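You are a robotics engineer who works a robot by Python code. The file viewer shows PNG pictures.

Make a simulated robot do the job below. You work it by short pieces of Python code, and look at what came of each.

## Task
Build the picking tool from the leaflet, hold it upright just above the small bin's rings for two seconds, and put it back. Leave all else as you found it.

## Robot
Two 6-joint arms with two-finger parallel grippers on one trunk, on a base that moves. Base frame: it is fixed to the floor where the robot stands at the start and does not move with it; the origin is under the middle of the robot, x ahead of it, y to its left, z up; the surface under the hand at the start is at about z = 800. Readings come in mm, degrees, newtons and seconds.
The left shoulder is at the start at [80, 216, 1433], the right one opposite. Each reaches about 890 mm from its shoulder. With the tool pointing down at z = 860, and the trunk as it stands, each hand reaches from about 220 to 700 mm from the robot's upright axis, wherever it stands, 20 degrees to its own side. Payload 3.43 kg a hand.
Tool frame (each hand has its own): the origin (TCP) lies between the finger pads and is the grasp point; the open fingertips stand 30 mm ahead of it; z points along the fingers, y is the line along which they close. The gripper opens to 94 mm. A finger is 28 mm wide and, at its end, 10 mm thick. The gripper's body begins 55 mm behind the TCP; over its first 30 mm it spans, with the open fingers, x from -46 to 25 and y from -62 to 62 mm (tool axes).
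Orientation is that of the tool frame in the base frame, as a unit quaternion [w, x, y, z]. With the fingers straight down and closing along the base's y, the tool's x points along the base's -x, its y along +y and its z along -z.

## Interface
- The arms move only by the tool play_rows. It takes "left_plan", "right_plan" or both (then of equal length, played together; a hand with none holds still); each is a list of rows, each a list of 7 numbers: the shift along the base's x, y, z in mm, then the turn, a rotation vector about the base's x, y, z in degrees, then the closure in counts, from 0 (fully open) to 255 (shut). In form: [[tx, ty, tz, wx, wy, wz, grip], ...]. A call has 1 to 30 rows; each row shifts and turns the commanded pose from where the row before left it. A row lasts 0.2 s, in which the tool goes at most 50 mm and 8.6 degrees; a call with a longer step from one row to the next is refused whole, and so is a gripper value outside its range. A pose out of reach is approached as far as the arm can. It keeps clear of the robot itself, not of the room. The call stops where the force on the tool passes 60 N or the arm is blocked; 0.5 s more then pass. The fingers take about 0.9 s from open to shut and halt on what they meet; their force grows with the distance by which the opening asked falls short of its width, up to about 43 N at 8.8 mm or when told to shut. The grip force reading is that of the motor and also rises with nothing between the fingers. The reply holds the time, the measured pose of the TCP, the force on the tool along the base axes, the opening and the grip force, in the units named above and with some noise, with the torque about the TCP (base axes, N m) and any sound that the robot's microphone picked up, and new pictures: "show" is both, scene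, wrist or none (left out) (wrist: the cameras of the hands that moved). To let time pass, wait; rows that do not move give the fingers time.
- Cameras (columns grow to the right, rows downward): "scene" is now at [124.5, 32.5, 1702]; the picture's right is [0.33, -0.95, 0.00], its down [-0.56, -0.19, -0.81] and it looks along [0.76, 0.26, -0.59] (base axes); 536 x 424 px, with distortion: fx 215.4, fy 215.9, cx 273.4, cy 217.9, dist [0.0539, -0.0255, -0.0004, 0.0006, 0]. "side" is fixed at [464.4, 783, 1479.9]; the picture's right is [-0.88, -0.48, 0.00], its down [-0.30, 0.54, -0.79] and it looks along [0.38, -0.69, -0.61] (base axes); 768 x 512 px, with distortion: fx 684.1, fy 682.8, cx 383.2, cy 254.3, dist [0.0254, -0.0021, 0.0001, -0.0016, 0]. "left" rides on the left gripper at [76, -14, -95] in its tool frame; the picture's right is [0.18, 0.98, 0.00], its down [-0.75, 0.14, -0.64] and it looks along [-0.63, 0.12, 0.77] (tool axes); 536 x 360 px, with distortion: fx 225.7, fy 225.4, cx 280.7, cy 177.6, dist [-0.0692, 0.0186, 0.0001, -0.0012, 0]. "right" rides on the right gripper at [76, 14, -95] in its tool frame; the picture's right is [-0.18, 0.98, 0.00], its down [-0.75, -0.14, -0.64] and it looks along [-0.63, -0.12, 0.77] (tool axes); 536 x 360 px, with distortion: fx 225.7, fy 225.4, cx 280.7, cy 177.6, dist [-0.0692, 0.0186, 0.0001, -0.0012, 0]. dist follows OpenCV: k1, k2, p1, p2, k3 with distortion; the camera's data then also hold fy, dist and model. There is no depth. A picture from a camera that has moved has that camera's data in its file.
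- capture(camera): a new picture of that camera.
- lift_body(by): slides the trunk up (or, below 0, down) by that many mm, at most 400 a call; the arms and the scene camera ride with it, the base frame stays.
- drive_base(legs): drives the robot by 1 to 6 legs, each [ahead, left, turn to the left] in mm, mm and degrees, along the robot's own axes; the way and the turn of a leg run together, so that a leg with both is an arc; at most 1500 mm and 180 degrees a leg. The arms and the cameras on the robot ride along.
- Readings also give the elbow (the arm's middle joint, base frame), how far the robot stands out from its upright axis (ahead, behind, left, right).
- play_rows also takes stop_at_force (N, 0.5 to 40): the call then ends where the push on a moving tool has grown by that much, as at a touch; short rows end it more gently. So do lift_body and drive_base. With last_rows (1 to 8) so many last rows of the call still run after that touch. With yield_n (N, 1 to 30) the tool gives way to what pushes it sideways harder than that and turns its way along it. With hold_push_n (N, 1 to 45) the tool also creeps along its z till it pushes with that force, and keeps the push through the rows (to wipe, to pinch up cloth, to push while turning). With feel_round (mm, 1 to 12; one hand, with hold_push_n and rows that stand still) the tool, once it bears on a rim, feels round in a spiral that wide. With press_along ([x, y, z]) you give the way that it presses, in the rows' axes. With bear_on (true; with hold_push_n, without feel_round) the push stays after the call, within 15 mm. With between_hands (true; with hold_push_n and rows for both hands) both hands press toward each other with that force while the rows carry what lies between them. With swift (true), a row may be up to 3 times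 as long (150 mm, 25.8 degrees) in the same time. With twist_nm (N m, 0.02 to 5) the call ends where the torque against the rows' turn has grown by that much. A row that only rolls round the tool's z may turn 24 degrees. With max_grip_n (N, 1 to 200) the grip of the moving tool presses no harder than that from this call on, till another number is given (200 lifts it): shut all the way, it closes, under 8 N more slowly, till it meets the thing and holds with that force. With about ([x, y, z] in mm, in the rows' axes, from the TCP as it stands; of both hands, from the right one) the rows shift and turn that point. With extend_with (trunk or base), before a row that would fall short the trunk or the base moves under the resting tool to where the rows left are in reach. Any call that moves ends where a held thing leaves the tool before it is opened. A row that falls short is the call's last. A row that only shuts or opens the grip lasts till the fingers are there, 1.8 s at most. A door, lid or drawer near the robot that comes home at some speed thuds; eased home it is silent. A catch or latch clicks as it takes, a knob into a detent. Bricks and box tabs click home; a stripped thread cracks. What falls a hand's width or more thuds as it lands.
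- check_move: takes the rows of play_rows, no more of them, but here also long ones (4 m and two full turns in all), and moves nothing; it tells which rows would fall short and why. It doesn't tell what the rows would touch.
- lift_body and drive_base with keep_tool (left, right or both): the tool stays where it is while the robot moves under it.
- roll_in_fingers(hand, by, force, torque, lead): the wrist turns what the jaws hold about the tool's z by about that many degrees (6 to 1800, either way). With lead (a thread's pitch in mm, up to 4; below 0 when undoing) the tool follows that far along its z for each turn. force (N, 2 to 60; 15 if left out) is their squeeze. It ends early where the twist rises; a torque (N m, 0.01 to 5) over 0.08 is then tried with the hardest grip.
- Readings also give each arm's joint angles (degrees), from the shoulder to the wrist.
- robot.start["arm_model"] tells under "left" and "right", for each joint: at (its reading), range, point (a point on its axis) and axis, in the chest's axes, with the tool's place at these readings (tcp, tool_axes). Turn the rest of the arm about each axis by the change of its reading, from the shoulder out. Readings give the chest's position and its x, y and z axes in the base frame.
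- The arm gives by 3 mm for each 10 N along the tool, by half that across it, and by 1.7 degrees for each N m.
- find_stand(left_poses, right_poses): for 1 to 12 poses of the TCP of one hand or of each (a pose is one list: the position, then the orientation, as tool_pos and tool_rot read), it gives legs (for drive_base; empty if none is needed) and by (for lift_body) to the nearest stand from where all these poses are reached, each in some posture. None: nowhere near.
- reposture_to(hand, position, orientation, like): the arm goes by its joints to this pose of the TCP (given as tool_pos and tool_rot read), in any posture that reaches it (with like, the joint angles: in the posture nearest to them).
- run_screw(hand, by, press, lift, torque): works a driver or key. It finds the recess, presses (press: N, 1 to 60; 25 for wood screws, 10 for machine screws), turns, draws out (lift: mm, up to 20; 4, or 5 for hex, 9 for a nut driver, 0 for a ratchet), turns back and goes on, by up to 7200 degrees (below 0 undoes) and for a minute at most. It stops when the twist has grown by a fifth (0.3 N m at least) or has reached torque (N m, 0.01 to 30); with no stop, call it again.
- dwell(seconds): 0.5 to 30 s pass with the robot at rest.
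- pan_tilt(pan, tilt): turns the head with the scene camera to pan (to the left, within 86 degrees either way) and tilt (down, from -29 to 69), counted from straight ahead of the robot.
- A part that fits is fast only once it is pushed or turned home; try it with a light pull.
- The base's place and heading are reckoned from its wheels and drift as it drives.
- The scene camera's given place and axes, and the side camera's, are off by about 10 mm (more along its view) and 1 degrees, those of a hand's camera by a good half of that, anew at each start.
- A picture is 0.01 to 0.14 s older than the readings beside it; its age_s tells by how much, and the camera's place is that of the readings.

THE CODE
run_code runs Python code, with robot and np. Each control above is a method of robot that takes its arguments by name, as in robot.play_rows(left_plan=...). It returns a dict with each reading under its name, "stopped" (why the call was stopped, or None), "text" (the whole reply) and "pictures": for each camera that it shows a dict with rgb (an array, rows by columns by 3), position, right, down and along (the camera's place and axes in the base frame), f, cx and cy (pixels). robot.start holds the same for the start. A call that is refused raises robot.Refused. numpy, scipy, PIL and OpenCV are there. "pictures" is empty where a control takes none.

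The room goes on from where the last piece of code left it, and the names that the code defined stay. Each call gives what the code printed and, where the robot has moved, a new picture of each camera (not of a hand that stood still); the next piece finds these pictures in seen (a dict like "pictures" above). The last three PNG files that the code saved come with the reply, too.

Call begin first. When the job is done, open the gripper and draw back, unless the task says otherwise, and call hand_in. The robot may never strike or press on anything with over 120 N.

Request:
begin()

```text
The code runs in /workdir/runs/start0.
time_s: 0.0
left_tool_pos: [445.9, 380.7, 972.4]
left_tool_rot: [0.0, 0.0, 1.0, 0.0]
left_wrist_force: [-0.7, 0.0, -0.5]
left_ft_torque: [0.0, 0.02, 0.0]
left_grip_width: 93.9
left_gripper_force: 0.1
left_joint angles: [24.3, 9.5, 0.0, 104.7, 0.0, -114.2, -24.3]
left_elbow: [169.2, 253.7, 1077.7]
right_tool_pos: [533.5, -31.8, 973.7]
right_tool_rot: [0.0, 0.0, 1.0, 0.0]
right_wrist_force: [-0.6, -0.5, 0.0]
right_ft_torque: [0.01, 0.01, -0.02]
right_grip_width: 93.9
right_gripper_force: 0.0
right_joint angles: [-22.2, 22.9, 0.0, 85.4, 0.0, -108.3, 22.2]
right_elbow: [241.4, -147.3, 1115.1]
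trunk travel left (down, up): [-765.0, 75.0]
robot x, y, heading: [3.0, 0.1, 0.1]
stands out: [582.0, 332.0, 443.0, 307.0]
chest position: [0.4, 0.4, 1432.4]
chest axes: [[1.0, 0.0, -0.0002], [0.0, 1.0, -0.0001], [0.0002, 0.0001, 1.0]]
head pan, tilt: [19.0, 36.3]
at 0 s; pictures: scene, right, left, side
```

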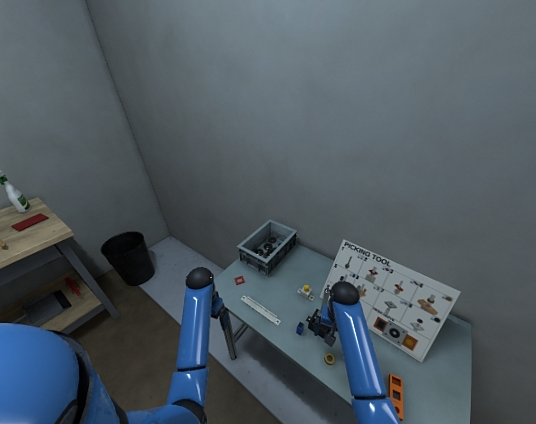

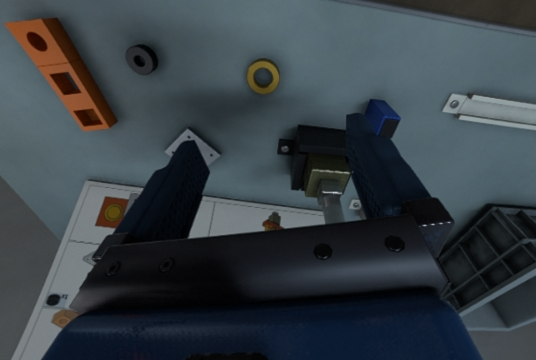

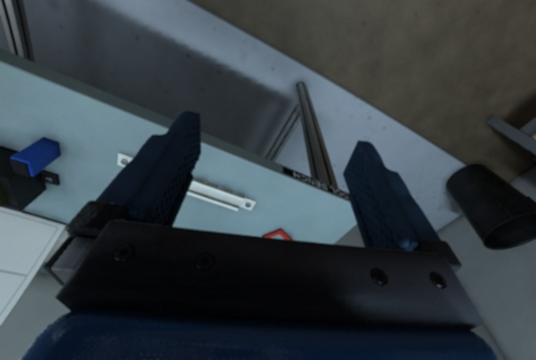

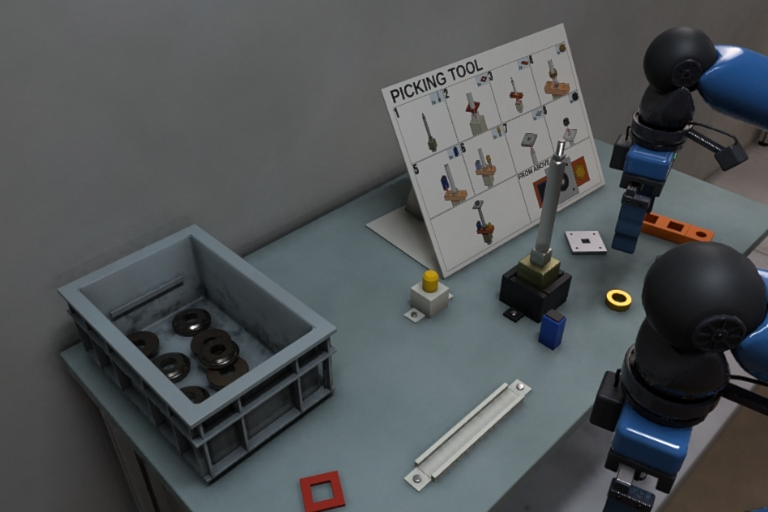

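```python
import cv2, json
from PIL import Image
print(robot.start.keys())
print({k:v for k,v in robot.start.items() if k not in ('pictures','text')})
for k,p in robot.start['pictures'].items():
    print(k,{a:b for a,b in p.items() if a!='rgb'})
def save(img,name,crop=None,s=1):
    if crop: img=img[crop[1]:crop[3],crop[0]:crop[2]]
    img=cv2.resize(img,None,fx=s,fy=s,interpolation=cv2.INTER_CUBIC)
    Image.fromarray(img).save(name)
save(robot.start['pictures']['side']['rgb'],'a.png',(360,10,630,290),4)
save(robot.start['pictures']['scene']['rgb'],'b.png',(200,200,490,424),4)
```

```text
dict_keys(['stopped', 'text', 'time_s', 'left_tool_pos', 'left_tool_rot', 'left_wrist_force', 'left_ft_torque', 'left_grip_width', 'left_gripper_force', 'left_joint angles', 'left_elbow', 'right_tool_pos', 'right_tool_rot', 'right_wrist_force', 'right_ft_torque', 'right_grip_width', 'right_gripper_force', 'right_joint angles', 'right_elbow', 'trunk travel left (down, up)', 'robot x, y, heading', 'stands out', 'chest position', 'chest axes', 'head pan, tilt', 'pictures', 'arm_model'])
{'stopped': None, 'time_s': 0.0, 'left_tool_pos': [445.9, 380.7, 972.4], 'left_tool_rot': [0.0, 0.0, 1.0, 0.0], 'left_wrist_force': [-0.7, 0.0, -0.5], 'left_ft_torque': [0.0, 0.02, 0.0], 'left_grip_width': 93.9, 'left_gripper_force': 0.1, 'left_joint angles': [24.3, 9.5, 0.0, 104.7, 0.0, -114.2, -24.3], 'left_elbow': [169.2, 253.7, 1077.7], 'right_tool_pos': [533.5, -31.8, 973.7], 'right_tool_rot': [0.0, 0.0, 1.0, 0.0], 'right_wrist_force': [-0.6, -0.5, 0.0], 'right_ft_torque': [0.01, 0.01, -0.02], 'right_grip_width': 93.9, 'right_gripper_force': 0.0, 'right_joint angles': [-22.2, 22.9, 0.0, 85.4, 0.0, -108.3, 22.2], 'right_elbow': [241.4, -147.3, 1115.1], 'trunk travel left (down, up)': [-765.0, 75.0],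 'robot x, y, heading': [3.0, 0.1, 0.1], 'stands out': [582.0, 332.0, 443.0, 307.0], 'chest position': [0.4, 0.4, 1432.4], 'chest axes': [[1.0, 0.0, -0.0002], [0.0, 1.0, -0.0001], [0.0002, 0.0001, 1.0]], 'head pan, tilt': [19.0, 36.3], 'arm_model': {'left': {'at': [24.33, 9.5, 0.0, 104.75, 0.0, -114.24, -24.33], 'range': [[-107.0, 107.0], [-66.0, 124.0], [0.0, 0.0], [2.0, 147.0], [-164.0, 164.0], [-115.0, 115.0], [-172.0, 172.0]], 'point': [[79.7, 215.5, 102.1], [79.7, 215.5, 0.2], [96.1, 222.9, -107.0], [167.5, 255.2, -351.1], [265.8, 299.7, -343.1], [445.2, 380.8, -254.3], [445.2, 380.8, -324.3]], 'axis': [[-0.0002, -0.0001, 1.0], [0.4121, -0.9112, 0.0], [0.0, 0.0, 0.0], [0.4121, -0.9112, 0.0], [-0.8307, -0.3757, -0.4109], [0.4121, -0.9111, 0.0], [-0.0002, -0.0002, 1.0]], 'slides': [False, False, False, False, False, False, False], 'tcp': [445.2, 380.8, -459.3], 'tool_axes': [[-1.0, 0.0, -0.0002], [0.0, 1.0, 0.0002], [0.0002, 0.0002, -1.0]]}, 'right': {'at': [-22.17, 22.94, 0.0, 85.38, 0.0, -108.32, 22.16], 'range': [[-107.0, 107.0], [-66.0, 124.0], [0.0, 0.0], [2.0, 147.0], [-164.0, 164.0], [-115.0, 115.0], [-172.0, 172.0]], 'point': [[79.7, -215.7, 102.1], [79.7, -215.7, 0.2], [118.9, -199.7, -99.9], [242.1, -149.6, -319.1], [342.2, -108.8, -322.3], [532.1, -31.4, -254.4], [532.1, -31.4, -324.4]], 'axis': [[0.0002, 0.0001, -1.0], [0.3773, -0.9261, 0.0], [0.0, 0.0, 0.0], [0.3773, -0.9261, 0.0], [0.8791, 0.3581, 0.3145], [0.3773, -0.9261, 0.0001], [0.0002, 0.0, -1.0]], 'slides': [False, False, False, False, False, False, False], 'tcp': [532.1, -31.4, -459.4], 'tool_axes': [[-1.0, 0.0, -0.0002], [0.0, 1.0, 0.0], [0.0002, 0.0, -1.0]]}}}
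scene {'position': array([ 124.5,   32.5, 1702. ]), 'right': array([ 0.3253, -0.9456,  0.    ]), 'down': array([-0.5599, -0.1926, -0.8059]), 'along': array([ 0.762 ,  0.2621, -0.5921]), 'f': 215.4, 'cx': 273.4, 'cy': 217.9, 'fy': 215.9, 'dist': array([ 0.0539, -0.0255, -0.0004,  0.0006,  0.    ]), 'model': 'radial', 'age_s': 0.034}
right {'position': array([ 456.6,  -18.1, 1068. ]), 'right': array([0.1853, 0.9827, 0.0011]), 'down': array([ 0.7534, -0.1429,  0.6417]), 'along': array([ 0.6308, -0.1181, -0.7669]), 'f': 225.7, 'cx': 280.7, 'cy': 177.6, 'fy': 225.4, 'dist': array([-0.0692,  0.0186,  0.0001, -0.0012,  0.    ]), 'model': 'radial', 'age_s': 0.045}
left {'position': array([ 368.7,  366.5, 1067.6]), 'right': array([-1.848e-01,  9.828e-01,  8.000e-04]), 'down': array([0.7536, 0.1412, 0.642 ]), 'along': array([ 0.6308,  0.1193, -0.7667]), 'f': 225.7, 'cx': 280.7, 'cy': 177.6, 'fy': 225.4, 'dist': array([-0.0692,  0.0186,  0.0001, -0.0012,  0.    ]), 'model': 'radial', 'age_s': 0.021}
side {'position': array([ 464.4,  783. , 1479.9]), 'right': array([-0.8767, -0.4811,  0.    ]), 'down': array([-0.2954,  0.5383, -0.7893]), 'along': array([ 0.3797, -0.692 , -0.614 ]), 'f': 684.1, 'cx': 383.2, 'cy': 254.3, 'fy': 682.8, 'dist': array([ 0.0254, -0.0021,  0.0001, -0.0016,  0.    ]), 'model': 'radial', 'age_s': 0.027}
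at 0 s; pictures: a.png, b.png
```

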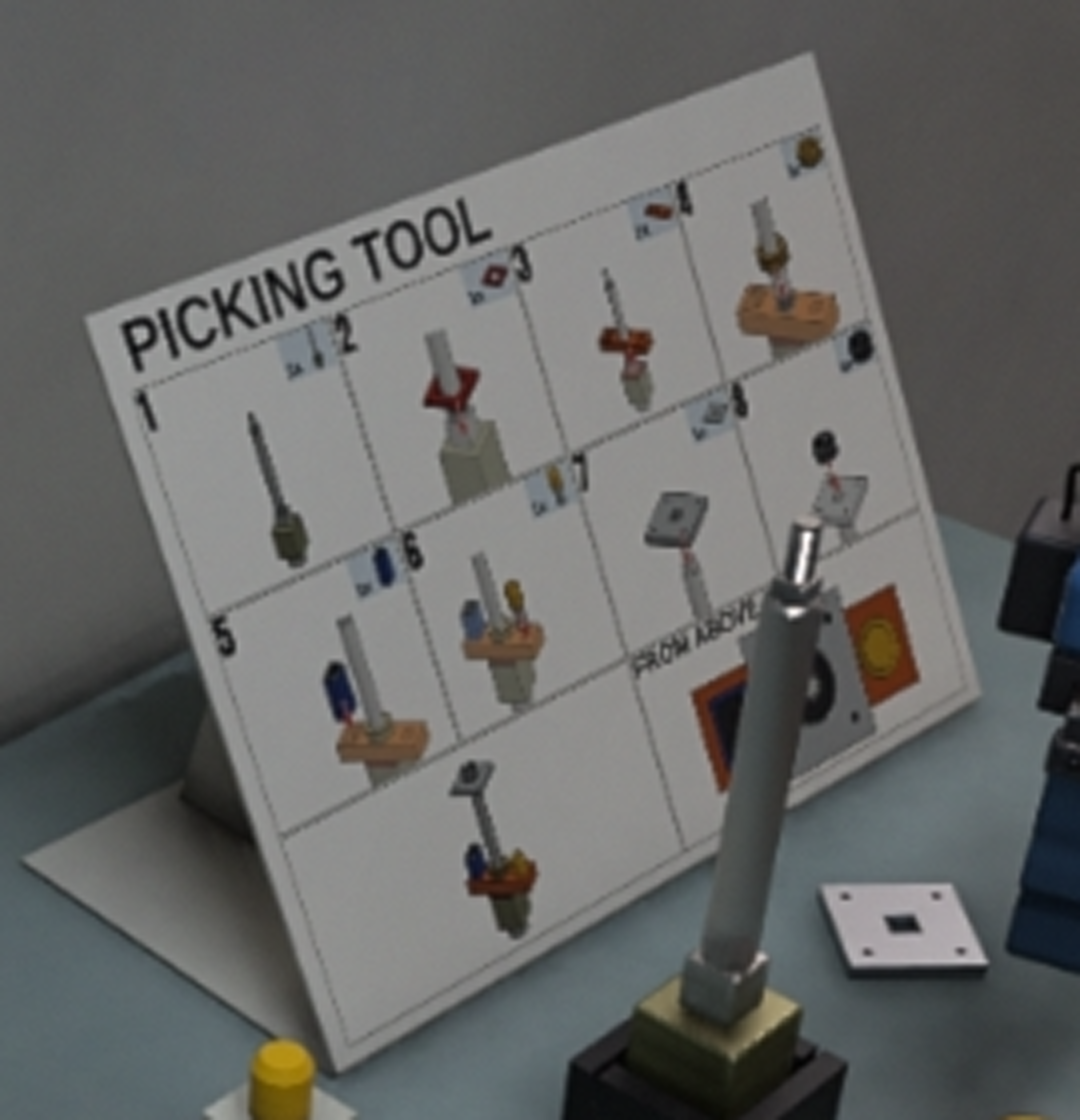

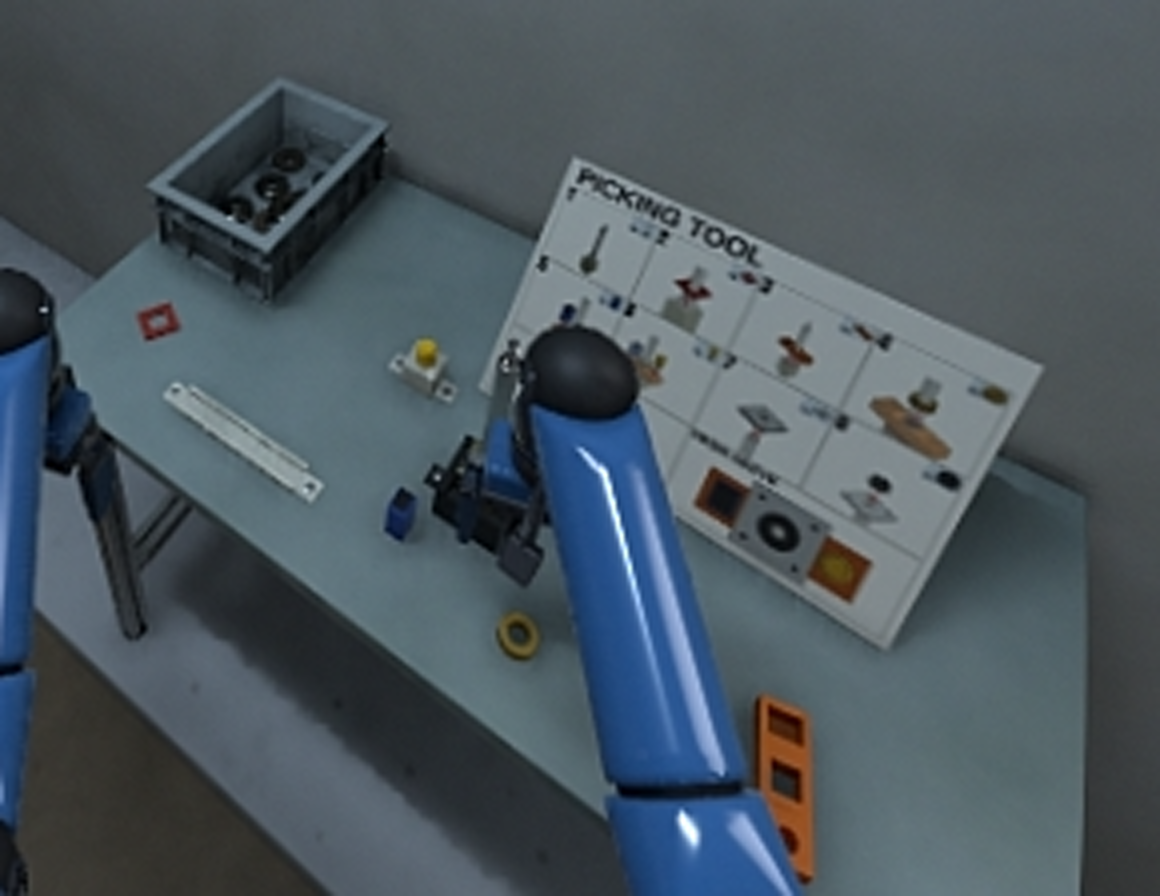

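```python
from scipy.spatial.transform import Rotation as Ro
np.set_printoptions(precision=1,suppress=True,linewidth=150)
def Kd(p): return np.array([[p['f'],0,p['cx']],[0,p['fy'],p['cy']],[0,0,1.]]),np.array(p['dist'],float)
def Rc(p): return np.array([p['right'],p['down'],p['along']],float)
def ray(p,u,v):
    K,d=Kd(p)
    x=cv2.undistortPointsIter(np.array([[[u,v]]],float),K,d,None,None,(cv2.TERM_CRITERIA_COUNT|cv2.TERM_CRITERIA_EPS,100,1e-9))[0,0]
    r=Rc(p).T@np.array([x[0],x[1],1.]); return np.array(p['position'],float),r/np.linalg.norm(r)
def onz(p,u,v,z):
    o,r=ray(p,u,v); return o+r*(z-o[2])/r[2]
def proj(p,X):
    K,d=Kd(p); X=np.atleast_2d(np.array(X,float))
    c=(X-p['position'])@Rc(p).T
    return cv2.projectPoints(c,np.zeros(3),np.zeros(3),K,d)[0][:,0]
def tri(obs):
    A=np.zeros((3,3));b=np.zeros(3);rs=[]
    for p,u,v in obs:
        o,r=ray(p,u,v);M=np.eye(3)-np.outer(r,r);A+=M;b+=M@o;rs.append((o,M))
    X=np.linalg.solve(A,b); return X,[round(float(np.linalg.norm(M@(X-o))),1) for o,M in rs]
S0=robot.start['pictures']
sd,sc,rr=S0['side'],S0['scene'],S0['right']
pts={'red':((322,491),(239.5,280.2),None),'ypin':((430.5,273),(306.5,287),None),'blue':((553,316),(300.7,325),(383,113)),'yring':((619,297),(329.5,358.5),(263,76)),
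'tip':((562,142),(327.7,288),None),'plate':((586,241),None,(192,148)),'leafTL':((381.5,89),(343.7,239.2),None),'leafTR':((563,23),(460.7,291.7),None),'leafBL':((444,277.5),(320,296.5),None),'leafBR':((605.5,184),(422,362.5),None),
'binA':((194,224),(297,230.7),None),'binB':((58,290),(270.5,219.5),None),'binC':((195,428),(237,246.7),None),'binD':((336.5,328),(267,263),None)}
for k,(a,b,c) in pts.items():
    obs=[(p,)+q for p,q in zip((sd,sc,rr),(a,b,c)) if q]
    print(k,*tri(obs))
for k,q in dict(blk=(141,57),or1=(37,42),or2=(64,83),or3=(88,117),yr=(263,76),pl=(192,148)).items(): print(k,onz(rr,*q,810))
```

```text
red [737.  424.9 791.3] [3.4, 3.4]
ypin [764.5  88.2 854.2] [5.6, 5.6]
blue [584.8  74.2 838.8] [6.8, 2.0, 7.9]
yring [522.4 -50.7 806.9] [2.7, 3.6, 1.1]
tip [ 631.6    4.1 1059.6] [5.6, 5.6]
plate [ 604.5 -174.7  798.8] [3.3, 3.3]
leafTL [ 910.1  -28.8 1058.2] [4.0, 4.0]
leafTR [ 762.3 -417.5 1060.6] [2.6, 2.6]
leafBL [772.6  21.6 797.1] [2.4, 2.4]
leafBR [ 623.5 -370.5  798.6] [1.5, 1.5]
binA [1078.6  215.2  911.2] [6.0, 6.0]
binB [1142.2  400.2  901.6] [5.8, 5.8]
binC [847.6 484.1 904.8] [1.5, 1.5]
binD [793.5 293.8 907.9] [3.9, 3.9]
blk [ 477.7 -171.9  810. ]
or1 [ 442.4 -270.7  810. ]
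or2 [ 483.2 -275.6  810. ]
or3 [ 525.6 -277.8  810. ]
yr [522.7 -49.9 810. ]
pl [ 595.  -166.2  810. ]
at 0 s; pictures: none, as the robot has not moved
```

```python
ST={'r':robot.start}
GR={'left':0,'right':0}
def q2R(q): return Ro.from_quat([q[1],q[2],q[3],q[0]])
def R2q(R):
    q=R.as_quat(); return [float(q[3]),float(q[0]),float(q[1]),float(q[2])]
def pose(h,r=None):
    r=r or ST['r']; return np.array(r[h+'_tool_pos'],float),q2R(r[h+'_tool_rot'])
def upd(r): ST['r']=r; return r
DOWN=q2R([0,0,1,0])
def Rz(a): return Ro.from_euler('z',a,degrees=True)
def Ry(a): return Ro.from_euler('y',a,degrees=True)
def Rx(a): return Ro.from_euler('x',a,degrees=True)
def ori(yaw,pitch=0): # pitch: fingers swing from straight down toward heading yaw
    return Rz(yaw)*Ry(-pitch)*DOWN
def mkrows(p0,R0,p1,R1,g,step=35,astep=7,ease=True):
    d=np.array(p1,float)-p0; w=(R1*R0.inv()).as_rotvec(degrees=True)
    n=int(max(1,np.ceil(np.linalg.norm(d)/step),np.ceil(np.linalg.norm(w)/astep)))
    if ease and n>=2: f=np.array([0.35,0.65]+[1]*(n-2)+[0.65,0.35])
    else: f=np.ones(n)
    f=f/f.sum()
    return [[*map(float,d*k),*map(float,w*k),g] for k in f]
def info(h,r=None):
    r=r or ST['r']; p,R=pose(h,r); m=R.as_matrix()
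    print(h,'t',r['time_s'],'p',p,'z',np.round(m[:,2],3).tolist(),'y',np.round(m[:,1],3).tolist(),'F',r[h+'_wrist_force'],'T',r[h+'_ft_torque'],'w',r[h+'_grip_width'],'gf',r[h+'_gripper_force'],'J',r[h+'_joint angles'],'STOP' if r['stopped'] else '',r['stopped'] or '')
    for l in r['text'].split('\n'):
        if any(k in l.lower() for k in ('sound','short','click','thud','heard','felt')): print('   >>',l)
def play(h,rows,quiet=False,**kw):
    for i in range(0,len(rows),30):
        r=upd(robot.play_rows(**{h+'_plan':rows[i:i+30]},**kw))
        if r['stopped']: break
    if not quiet: info(h)
    return r
def move(h,p=None,R=None,g=None,step=35,astep=7,check=True,quiet=False,**kw):
    p0,R0=pose(h)
    if g is not None: GR[h]=g
    rows=mkrows(p0,R0,p0 if p is None else p,R0 if R is None else R,GR[h],step,astep)
    return play(h,rows,quiet=quiet,**kw)
def chk(h,path):
    p0,R0=pose(h);rows=[]
    for p,R in path:
        rows.append([*map(float,np.array(p)-p0),*map(float,(R*R0.inv()).as_rotvec(degrees=True)),GR[h]]);p0,R0=np.array(p,float),R
    r=robot.check_move(**{h+'_plan':rows}); print(r['text']); return r
def cap(c):
    r=robot.capture(camera=c); return r['pictures'][c]
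r=upd(robot.lift_body(by=70)); print(r['text'])
chk('right',[([480,-200,1080],ori(-20,0))])
chk('right',[([480,-200,1080],ori(-20,0)),([600,-180,1020],ori(-20,50))])
```

```text
time_s: 1.4
left_tool_pos: [445.4, 380.5, 1043.0]
left_tool_rot: [0.0, 0.0, 1.0, 0.0]
left_wrist_force: [0.8, -0.2, 0.6]
left_ft_torque: [0.0, -0.03, 0.01]
left_grip_width: 93.9
left_gripper_force: 0.1
left_joint angles: [24.3, 9.5, 0.0, 104.8, 0.0, -114.3, -24.3]
left_elbow: [163.8, 256.8, 1150.6]
right_tool_pos: [532.9, -31.3, 1042.4]
right_tool_rot: [-0.001, 0.0, 1.0, 0.0]
right_wrist_force: [-0.5, 0.2, -0.6]
right_ft_torque: [0.0, 0.02, 0.01]
right_grip_width: 93.9
right_gripper_force: 0.0
right_joint angles: [-22.2, 22.9, 0.0, 85.4, 0.0, -108.3, 22.2]
right_elbow: [239.4, -149.2, 1182.7]
trunk travel left (down, up): [-835.0, 5.0]
robot x, y, heading: [3.0, 0.1, 0.1]
stands out: [582.0, 332.0, 443.0, 307.0]
chest position: [0.9, -0.7, 1502.9]
chest axes: [[1.0, 0.0, -0.0001], [0.0, 1.0, 0.0], [0.0001, 0.0, 1.0]]
head pan, tilt: [19.0, 36.3]
right hand would fall short: row 1 (row 1: joint 5 at its end (1 is at the shoulder); short by 88.0 mm and 10.0 degrees; no clear posture reaches the last pose from here; it does with the base -100.0 mm ahead and 0.0 to the left; it does with the tool turned by [14.0, -5.0, 0.0] degrees about the base axes; with extend_with the robot looks for a place from which the rows are in reach)
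right hand would fall short: row 1 (row 1: joint 5 at its end (1 is at the shoulder); short by 88.0 mm and 10.0 degrees; another posture of the arm reaches the last pose; with extend_with the robot looks for a place from which the rows are in reach)
at 1 s; pictures: scene, right, left, side
```

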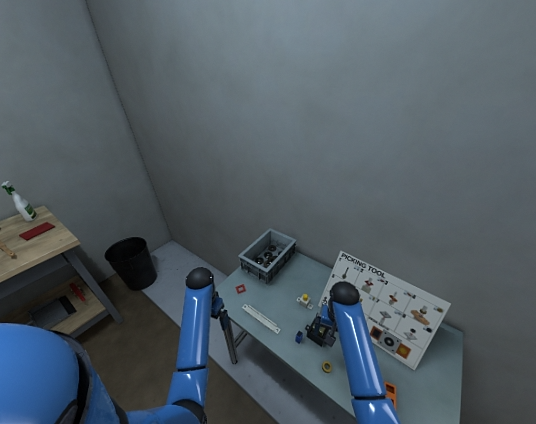

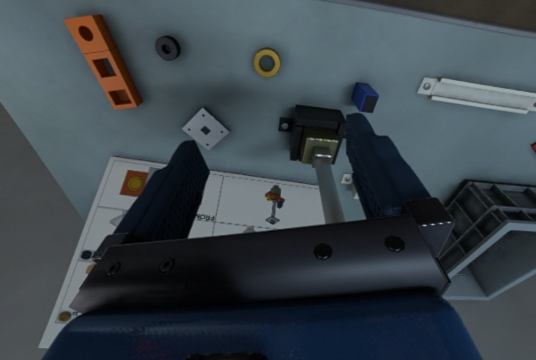

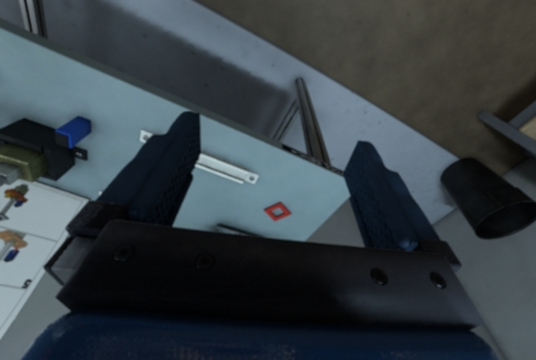

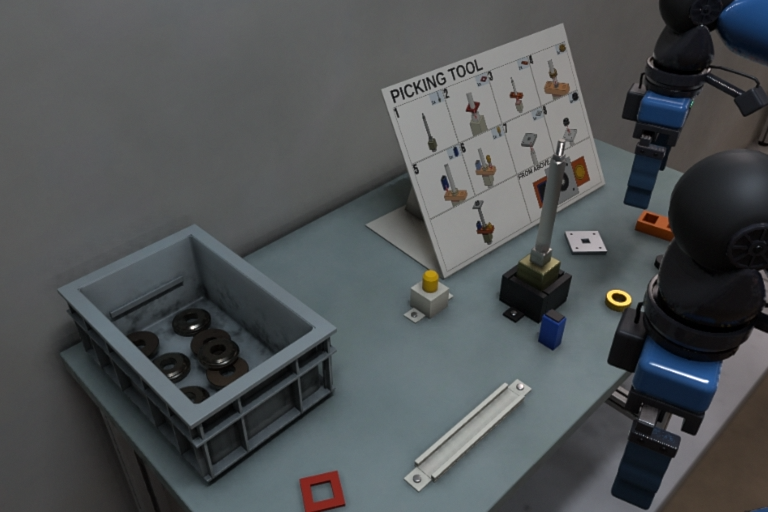

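```python
CAMP={'right':np.array([76,14,-95.]),'left':np.array([76,-14,-95.])}
TL=np.array([910.1,-28.8,1058.2]);TR=np.array([762.3,-417.5,1060.6]);BL=np.array([772.6,21.6,797.1]);BR=np.array([623.5,-370.5,798.6])
def leaf(u,v): return (TL*(1-u)+TR*u)*(1-v)+(BL*(1-u)+BR*u)*v
def lookat(h,X,yaw,pitch,d,ang=22):
    R=ori(yaw,pitch); s=-1 if h=='right' else 1
    v=np.array([-np.sin(np.radians(ang)),s*np.sin(np.radians(ang))*14/76,np.cos(np.radians(ang))]);v/=np.linalg.norm(v)
    cam=np.array(X)-R.apply(v)*d
    return cam-R.apply(CAMP[h]),R
p,R=lookat('right',leaf(.55,.33),-21,39,240); print(p)
chk('right',[([540,-170,1042],ori(-10,10)),(p,R)])
```

```text
[ 699.6 -191.8 1063.3]
every row is in reach
at 1 s; pictures: scene, side
```

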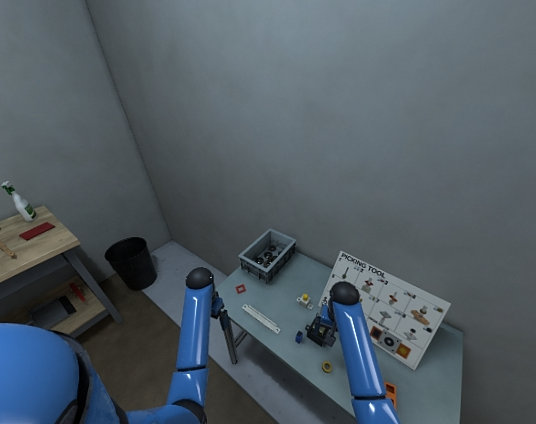

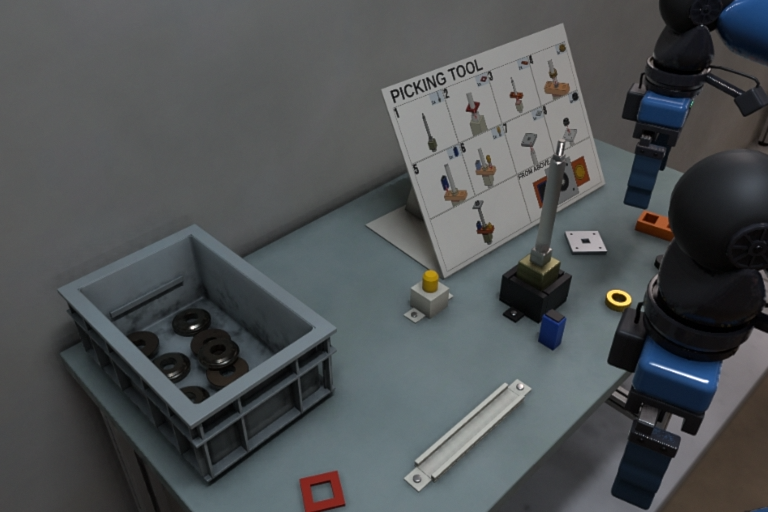

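```python
move('right',[540,-170,1042],ori(-10,10))
move('right',p,R)
def avgcap(c,n=4):
    ps=[cap(c) for i in range(n)]
    q=dict(ps[0]); q['rgb']=np.clip(np.mean([a['rgb'].astype(float) for a in ps],0),0,255).astype(np.uint8)
    for k in ('position','right','down','along'): q[k]=np.mean([a[k] for a in ps],0)
    return q
def rect(pic,O,U,V,W,H):
    uu,vv=np.meshgrid(np.linspace(0,1,W),np.linspace(0,1,H))
    X=np.array(O)+uu[...,None]*np.array(U)+vv[...,None]*np.array(V)
    m=proj(pic,X.reshape(-1,3)).reshape(H,W,2).astype(np.float32)
    return cv2.remap(pic['rgb'],m[...,0],m[...,1],cv2.INTER_CUBIC)
def gain(im,g=None):
    g=g or 235/np.percentile(im,99); return np.clip(im.astype(float)*g,0,255).astype(np.uint8)
L1=avgcap('right')
save(gain(rect(L1,TL,TR-TL,BL-TL,1400,990)),'a.png')
```

```text
right t 3.0 p [ 541.  -170.  1041.9] z [0.171, -0.031, -0.985] y [0.172, 0.985, -0.001] F [0.0, 0.2, 0.1] T [0.01, 0.02, 0.01] w 93.9 gf 0.1 J [-6.9, 13.4, 0.0, 98.8, -3.0, -102.5, 16.0]  
right t 4.8 p [ 699.7 -192.  1066. ] z [0.586, -0.225, -0.779] y [0.357, 0.934, -0.001] F [-0.1, 0.6, 0.8] T [0.02, 0.0, -0.04] w 93.9 gf 0.1 J [-8.1, 24.9, 0.0, 78.3, -19.1, -69.1, 30.4]
at 5 s; pictures: scene, right, side, a.png
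```

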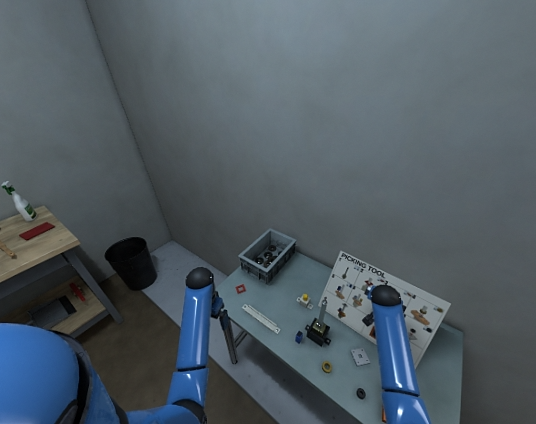

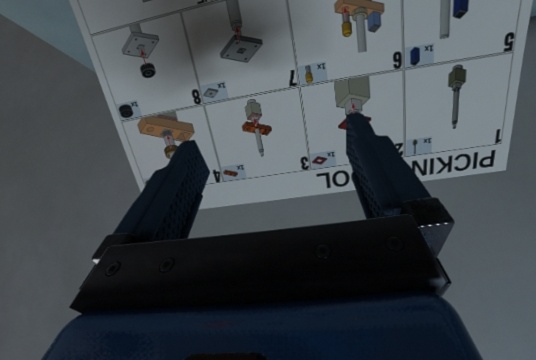

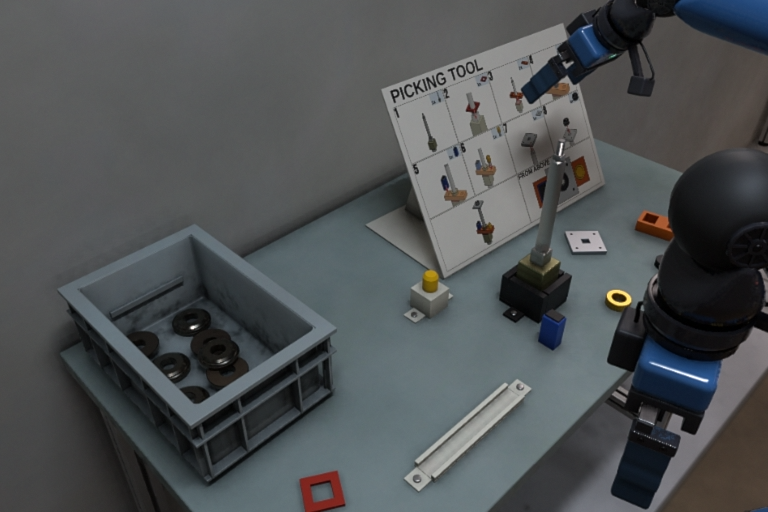

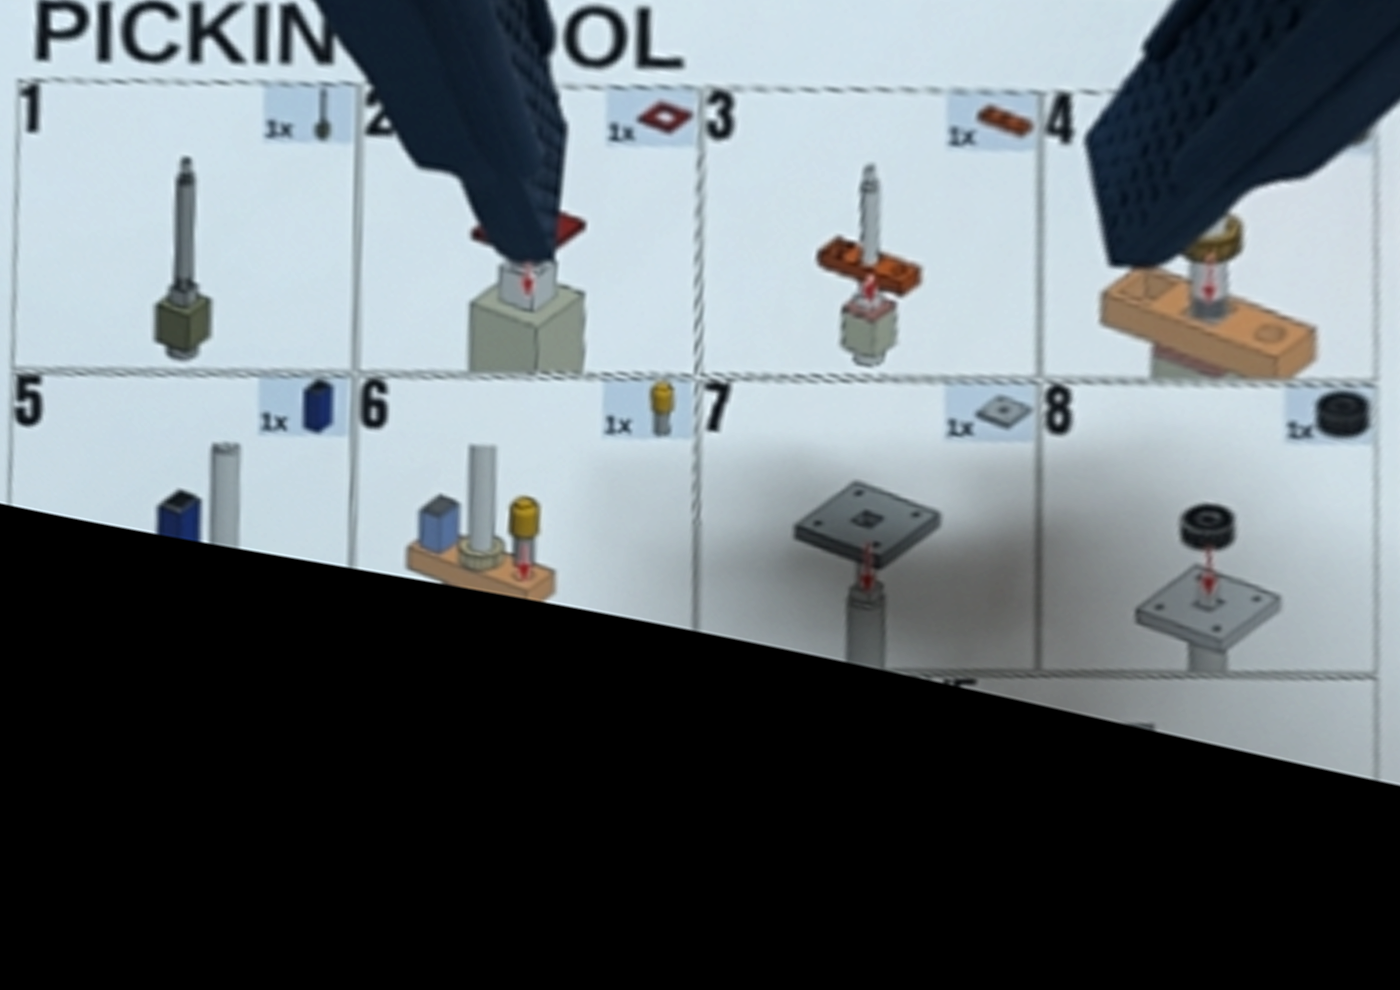

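```python
p,R=lookat('right',leaf(.55,.15),-21,39,220); move('right',p,R)
L2=avgcap('right')
save(gain(rect(L2,TL,TR-TL,(BL-TL)*.5,1400,495)),'a.png')
p,R=lookat('right',leaf(.55,.68),-21,39,230); print(p); move('right',p,R)
L3=avgcap('right')
save(gain(rect(L3,leaf(0,.33),TR-TL,(BL-TL)*.67,1400,663)),'b.png')
```

```text
right t 6.0 p [ 739.6 -204.6 1099.3] z [0.591, -0.223, -0.775] y [0.359, 0.933, 0.005] F [0.5, -0.3, 0.9] T [0.01, 0.02, -0.05] w 93.9 gf 0.1 J [-6.0, 32.1, 0.0, 72.3, -17.7, -69.2, 28.1]  
[ 659.1 -178.5  966.9]
right t 7.7 p [ 660.6 -178.8  967.3] z [0.586, -0.23, -0.777] y [0.36, 0.933, -0.004] F [-0.7, -0.1, -0.1] T [-0.01, 0.0, 0.0] w 93.9 gf 0.0 J [-10.2, 18.8, 0.0, 69.9, -23.2, -56.4, 38.6]
at 8 s; pictures: scene, right, side, a.png, b.png
```

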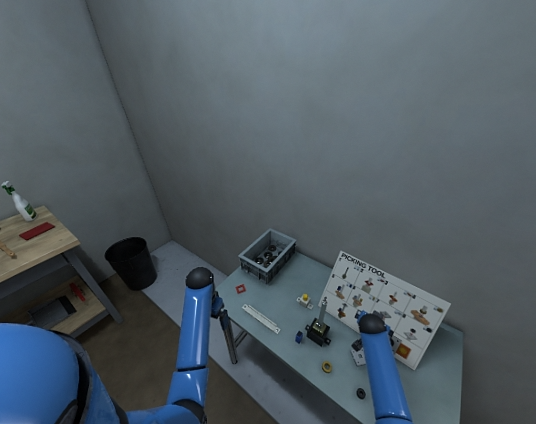

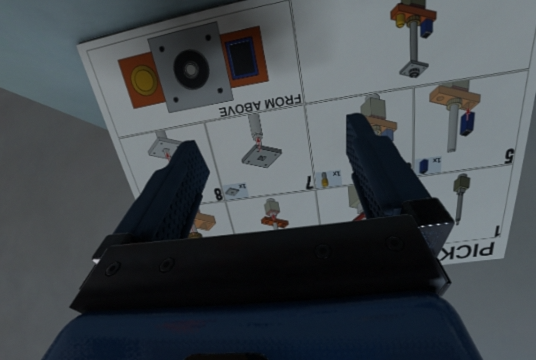

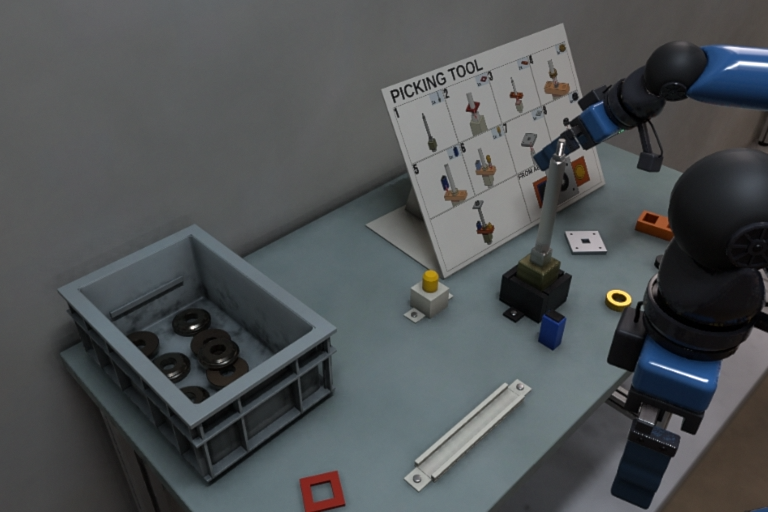

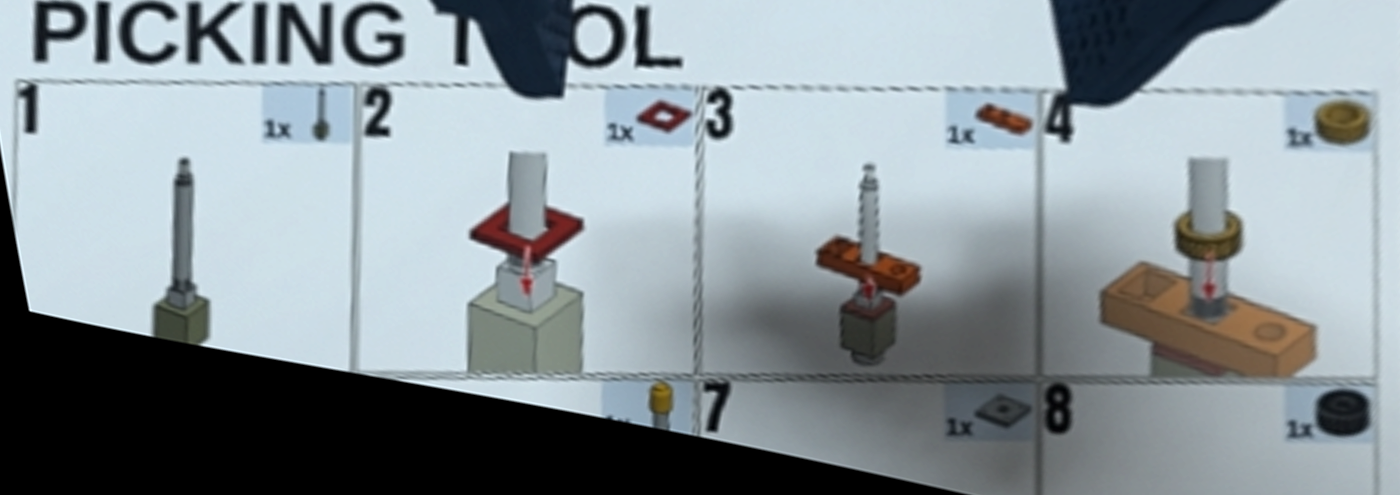

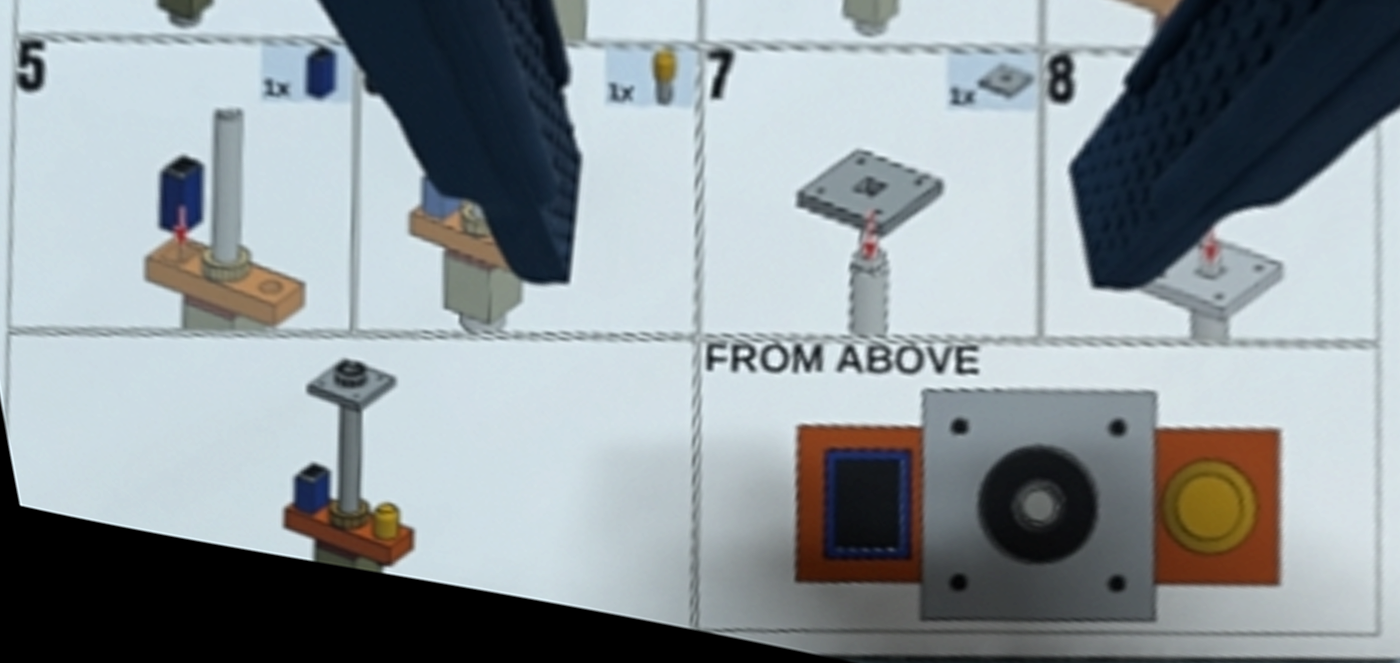

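```python
rs=[robot.capture(camera='right') for i in range(8)]
print(rs[0]['text']); print(rs[0].keys())
P=np.array([r['pictures']['right']['position'] for r in rs]);print(P.std(0),np.array([r['pictures']['right']['along'] for r in rs]).std(0)*1000)
sdp=avgcap('side')
p0,R0=pose('right')
im=sdp['rgb'].copy(); s=5; x0,y0=510,30
im=cv2.resize(gain(im[y0:y0+170,x0:x0+210],1.6),None,fx=s,fy=s,interpolation=cv2.INTER_CUBIC)
for q in [(0,0,0),(0,47,30),(0,-47,30),(76,14,-95),(0,0,-205),(-46,62,-55),(25,62,-55)]:
    u=proj(sdp,p0+R0.apply(q))[0]; cv2.circle(im,(int((u[0]-x0+.5)*s),int((u[1]-y0+.5)*s)),4,(255,0,0),-1)
Image.fromarray(im).save('a.png')
save(gain(sdp['rgb'],1.5),'b.png',(390,125,680,365),4)
```

```text
taken
dict_keys(['stopped', 'text', 'taken', 'pictures'])
[0. 0. 0.] [0. 0. 0.]
at 8 s; pictures: a.png, b.png
```

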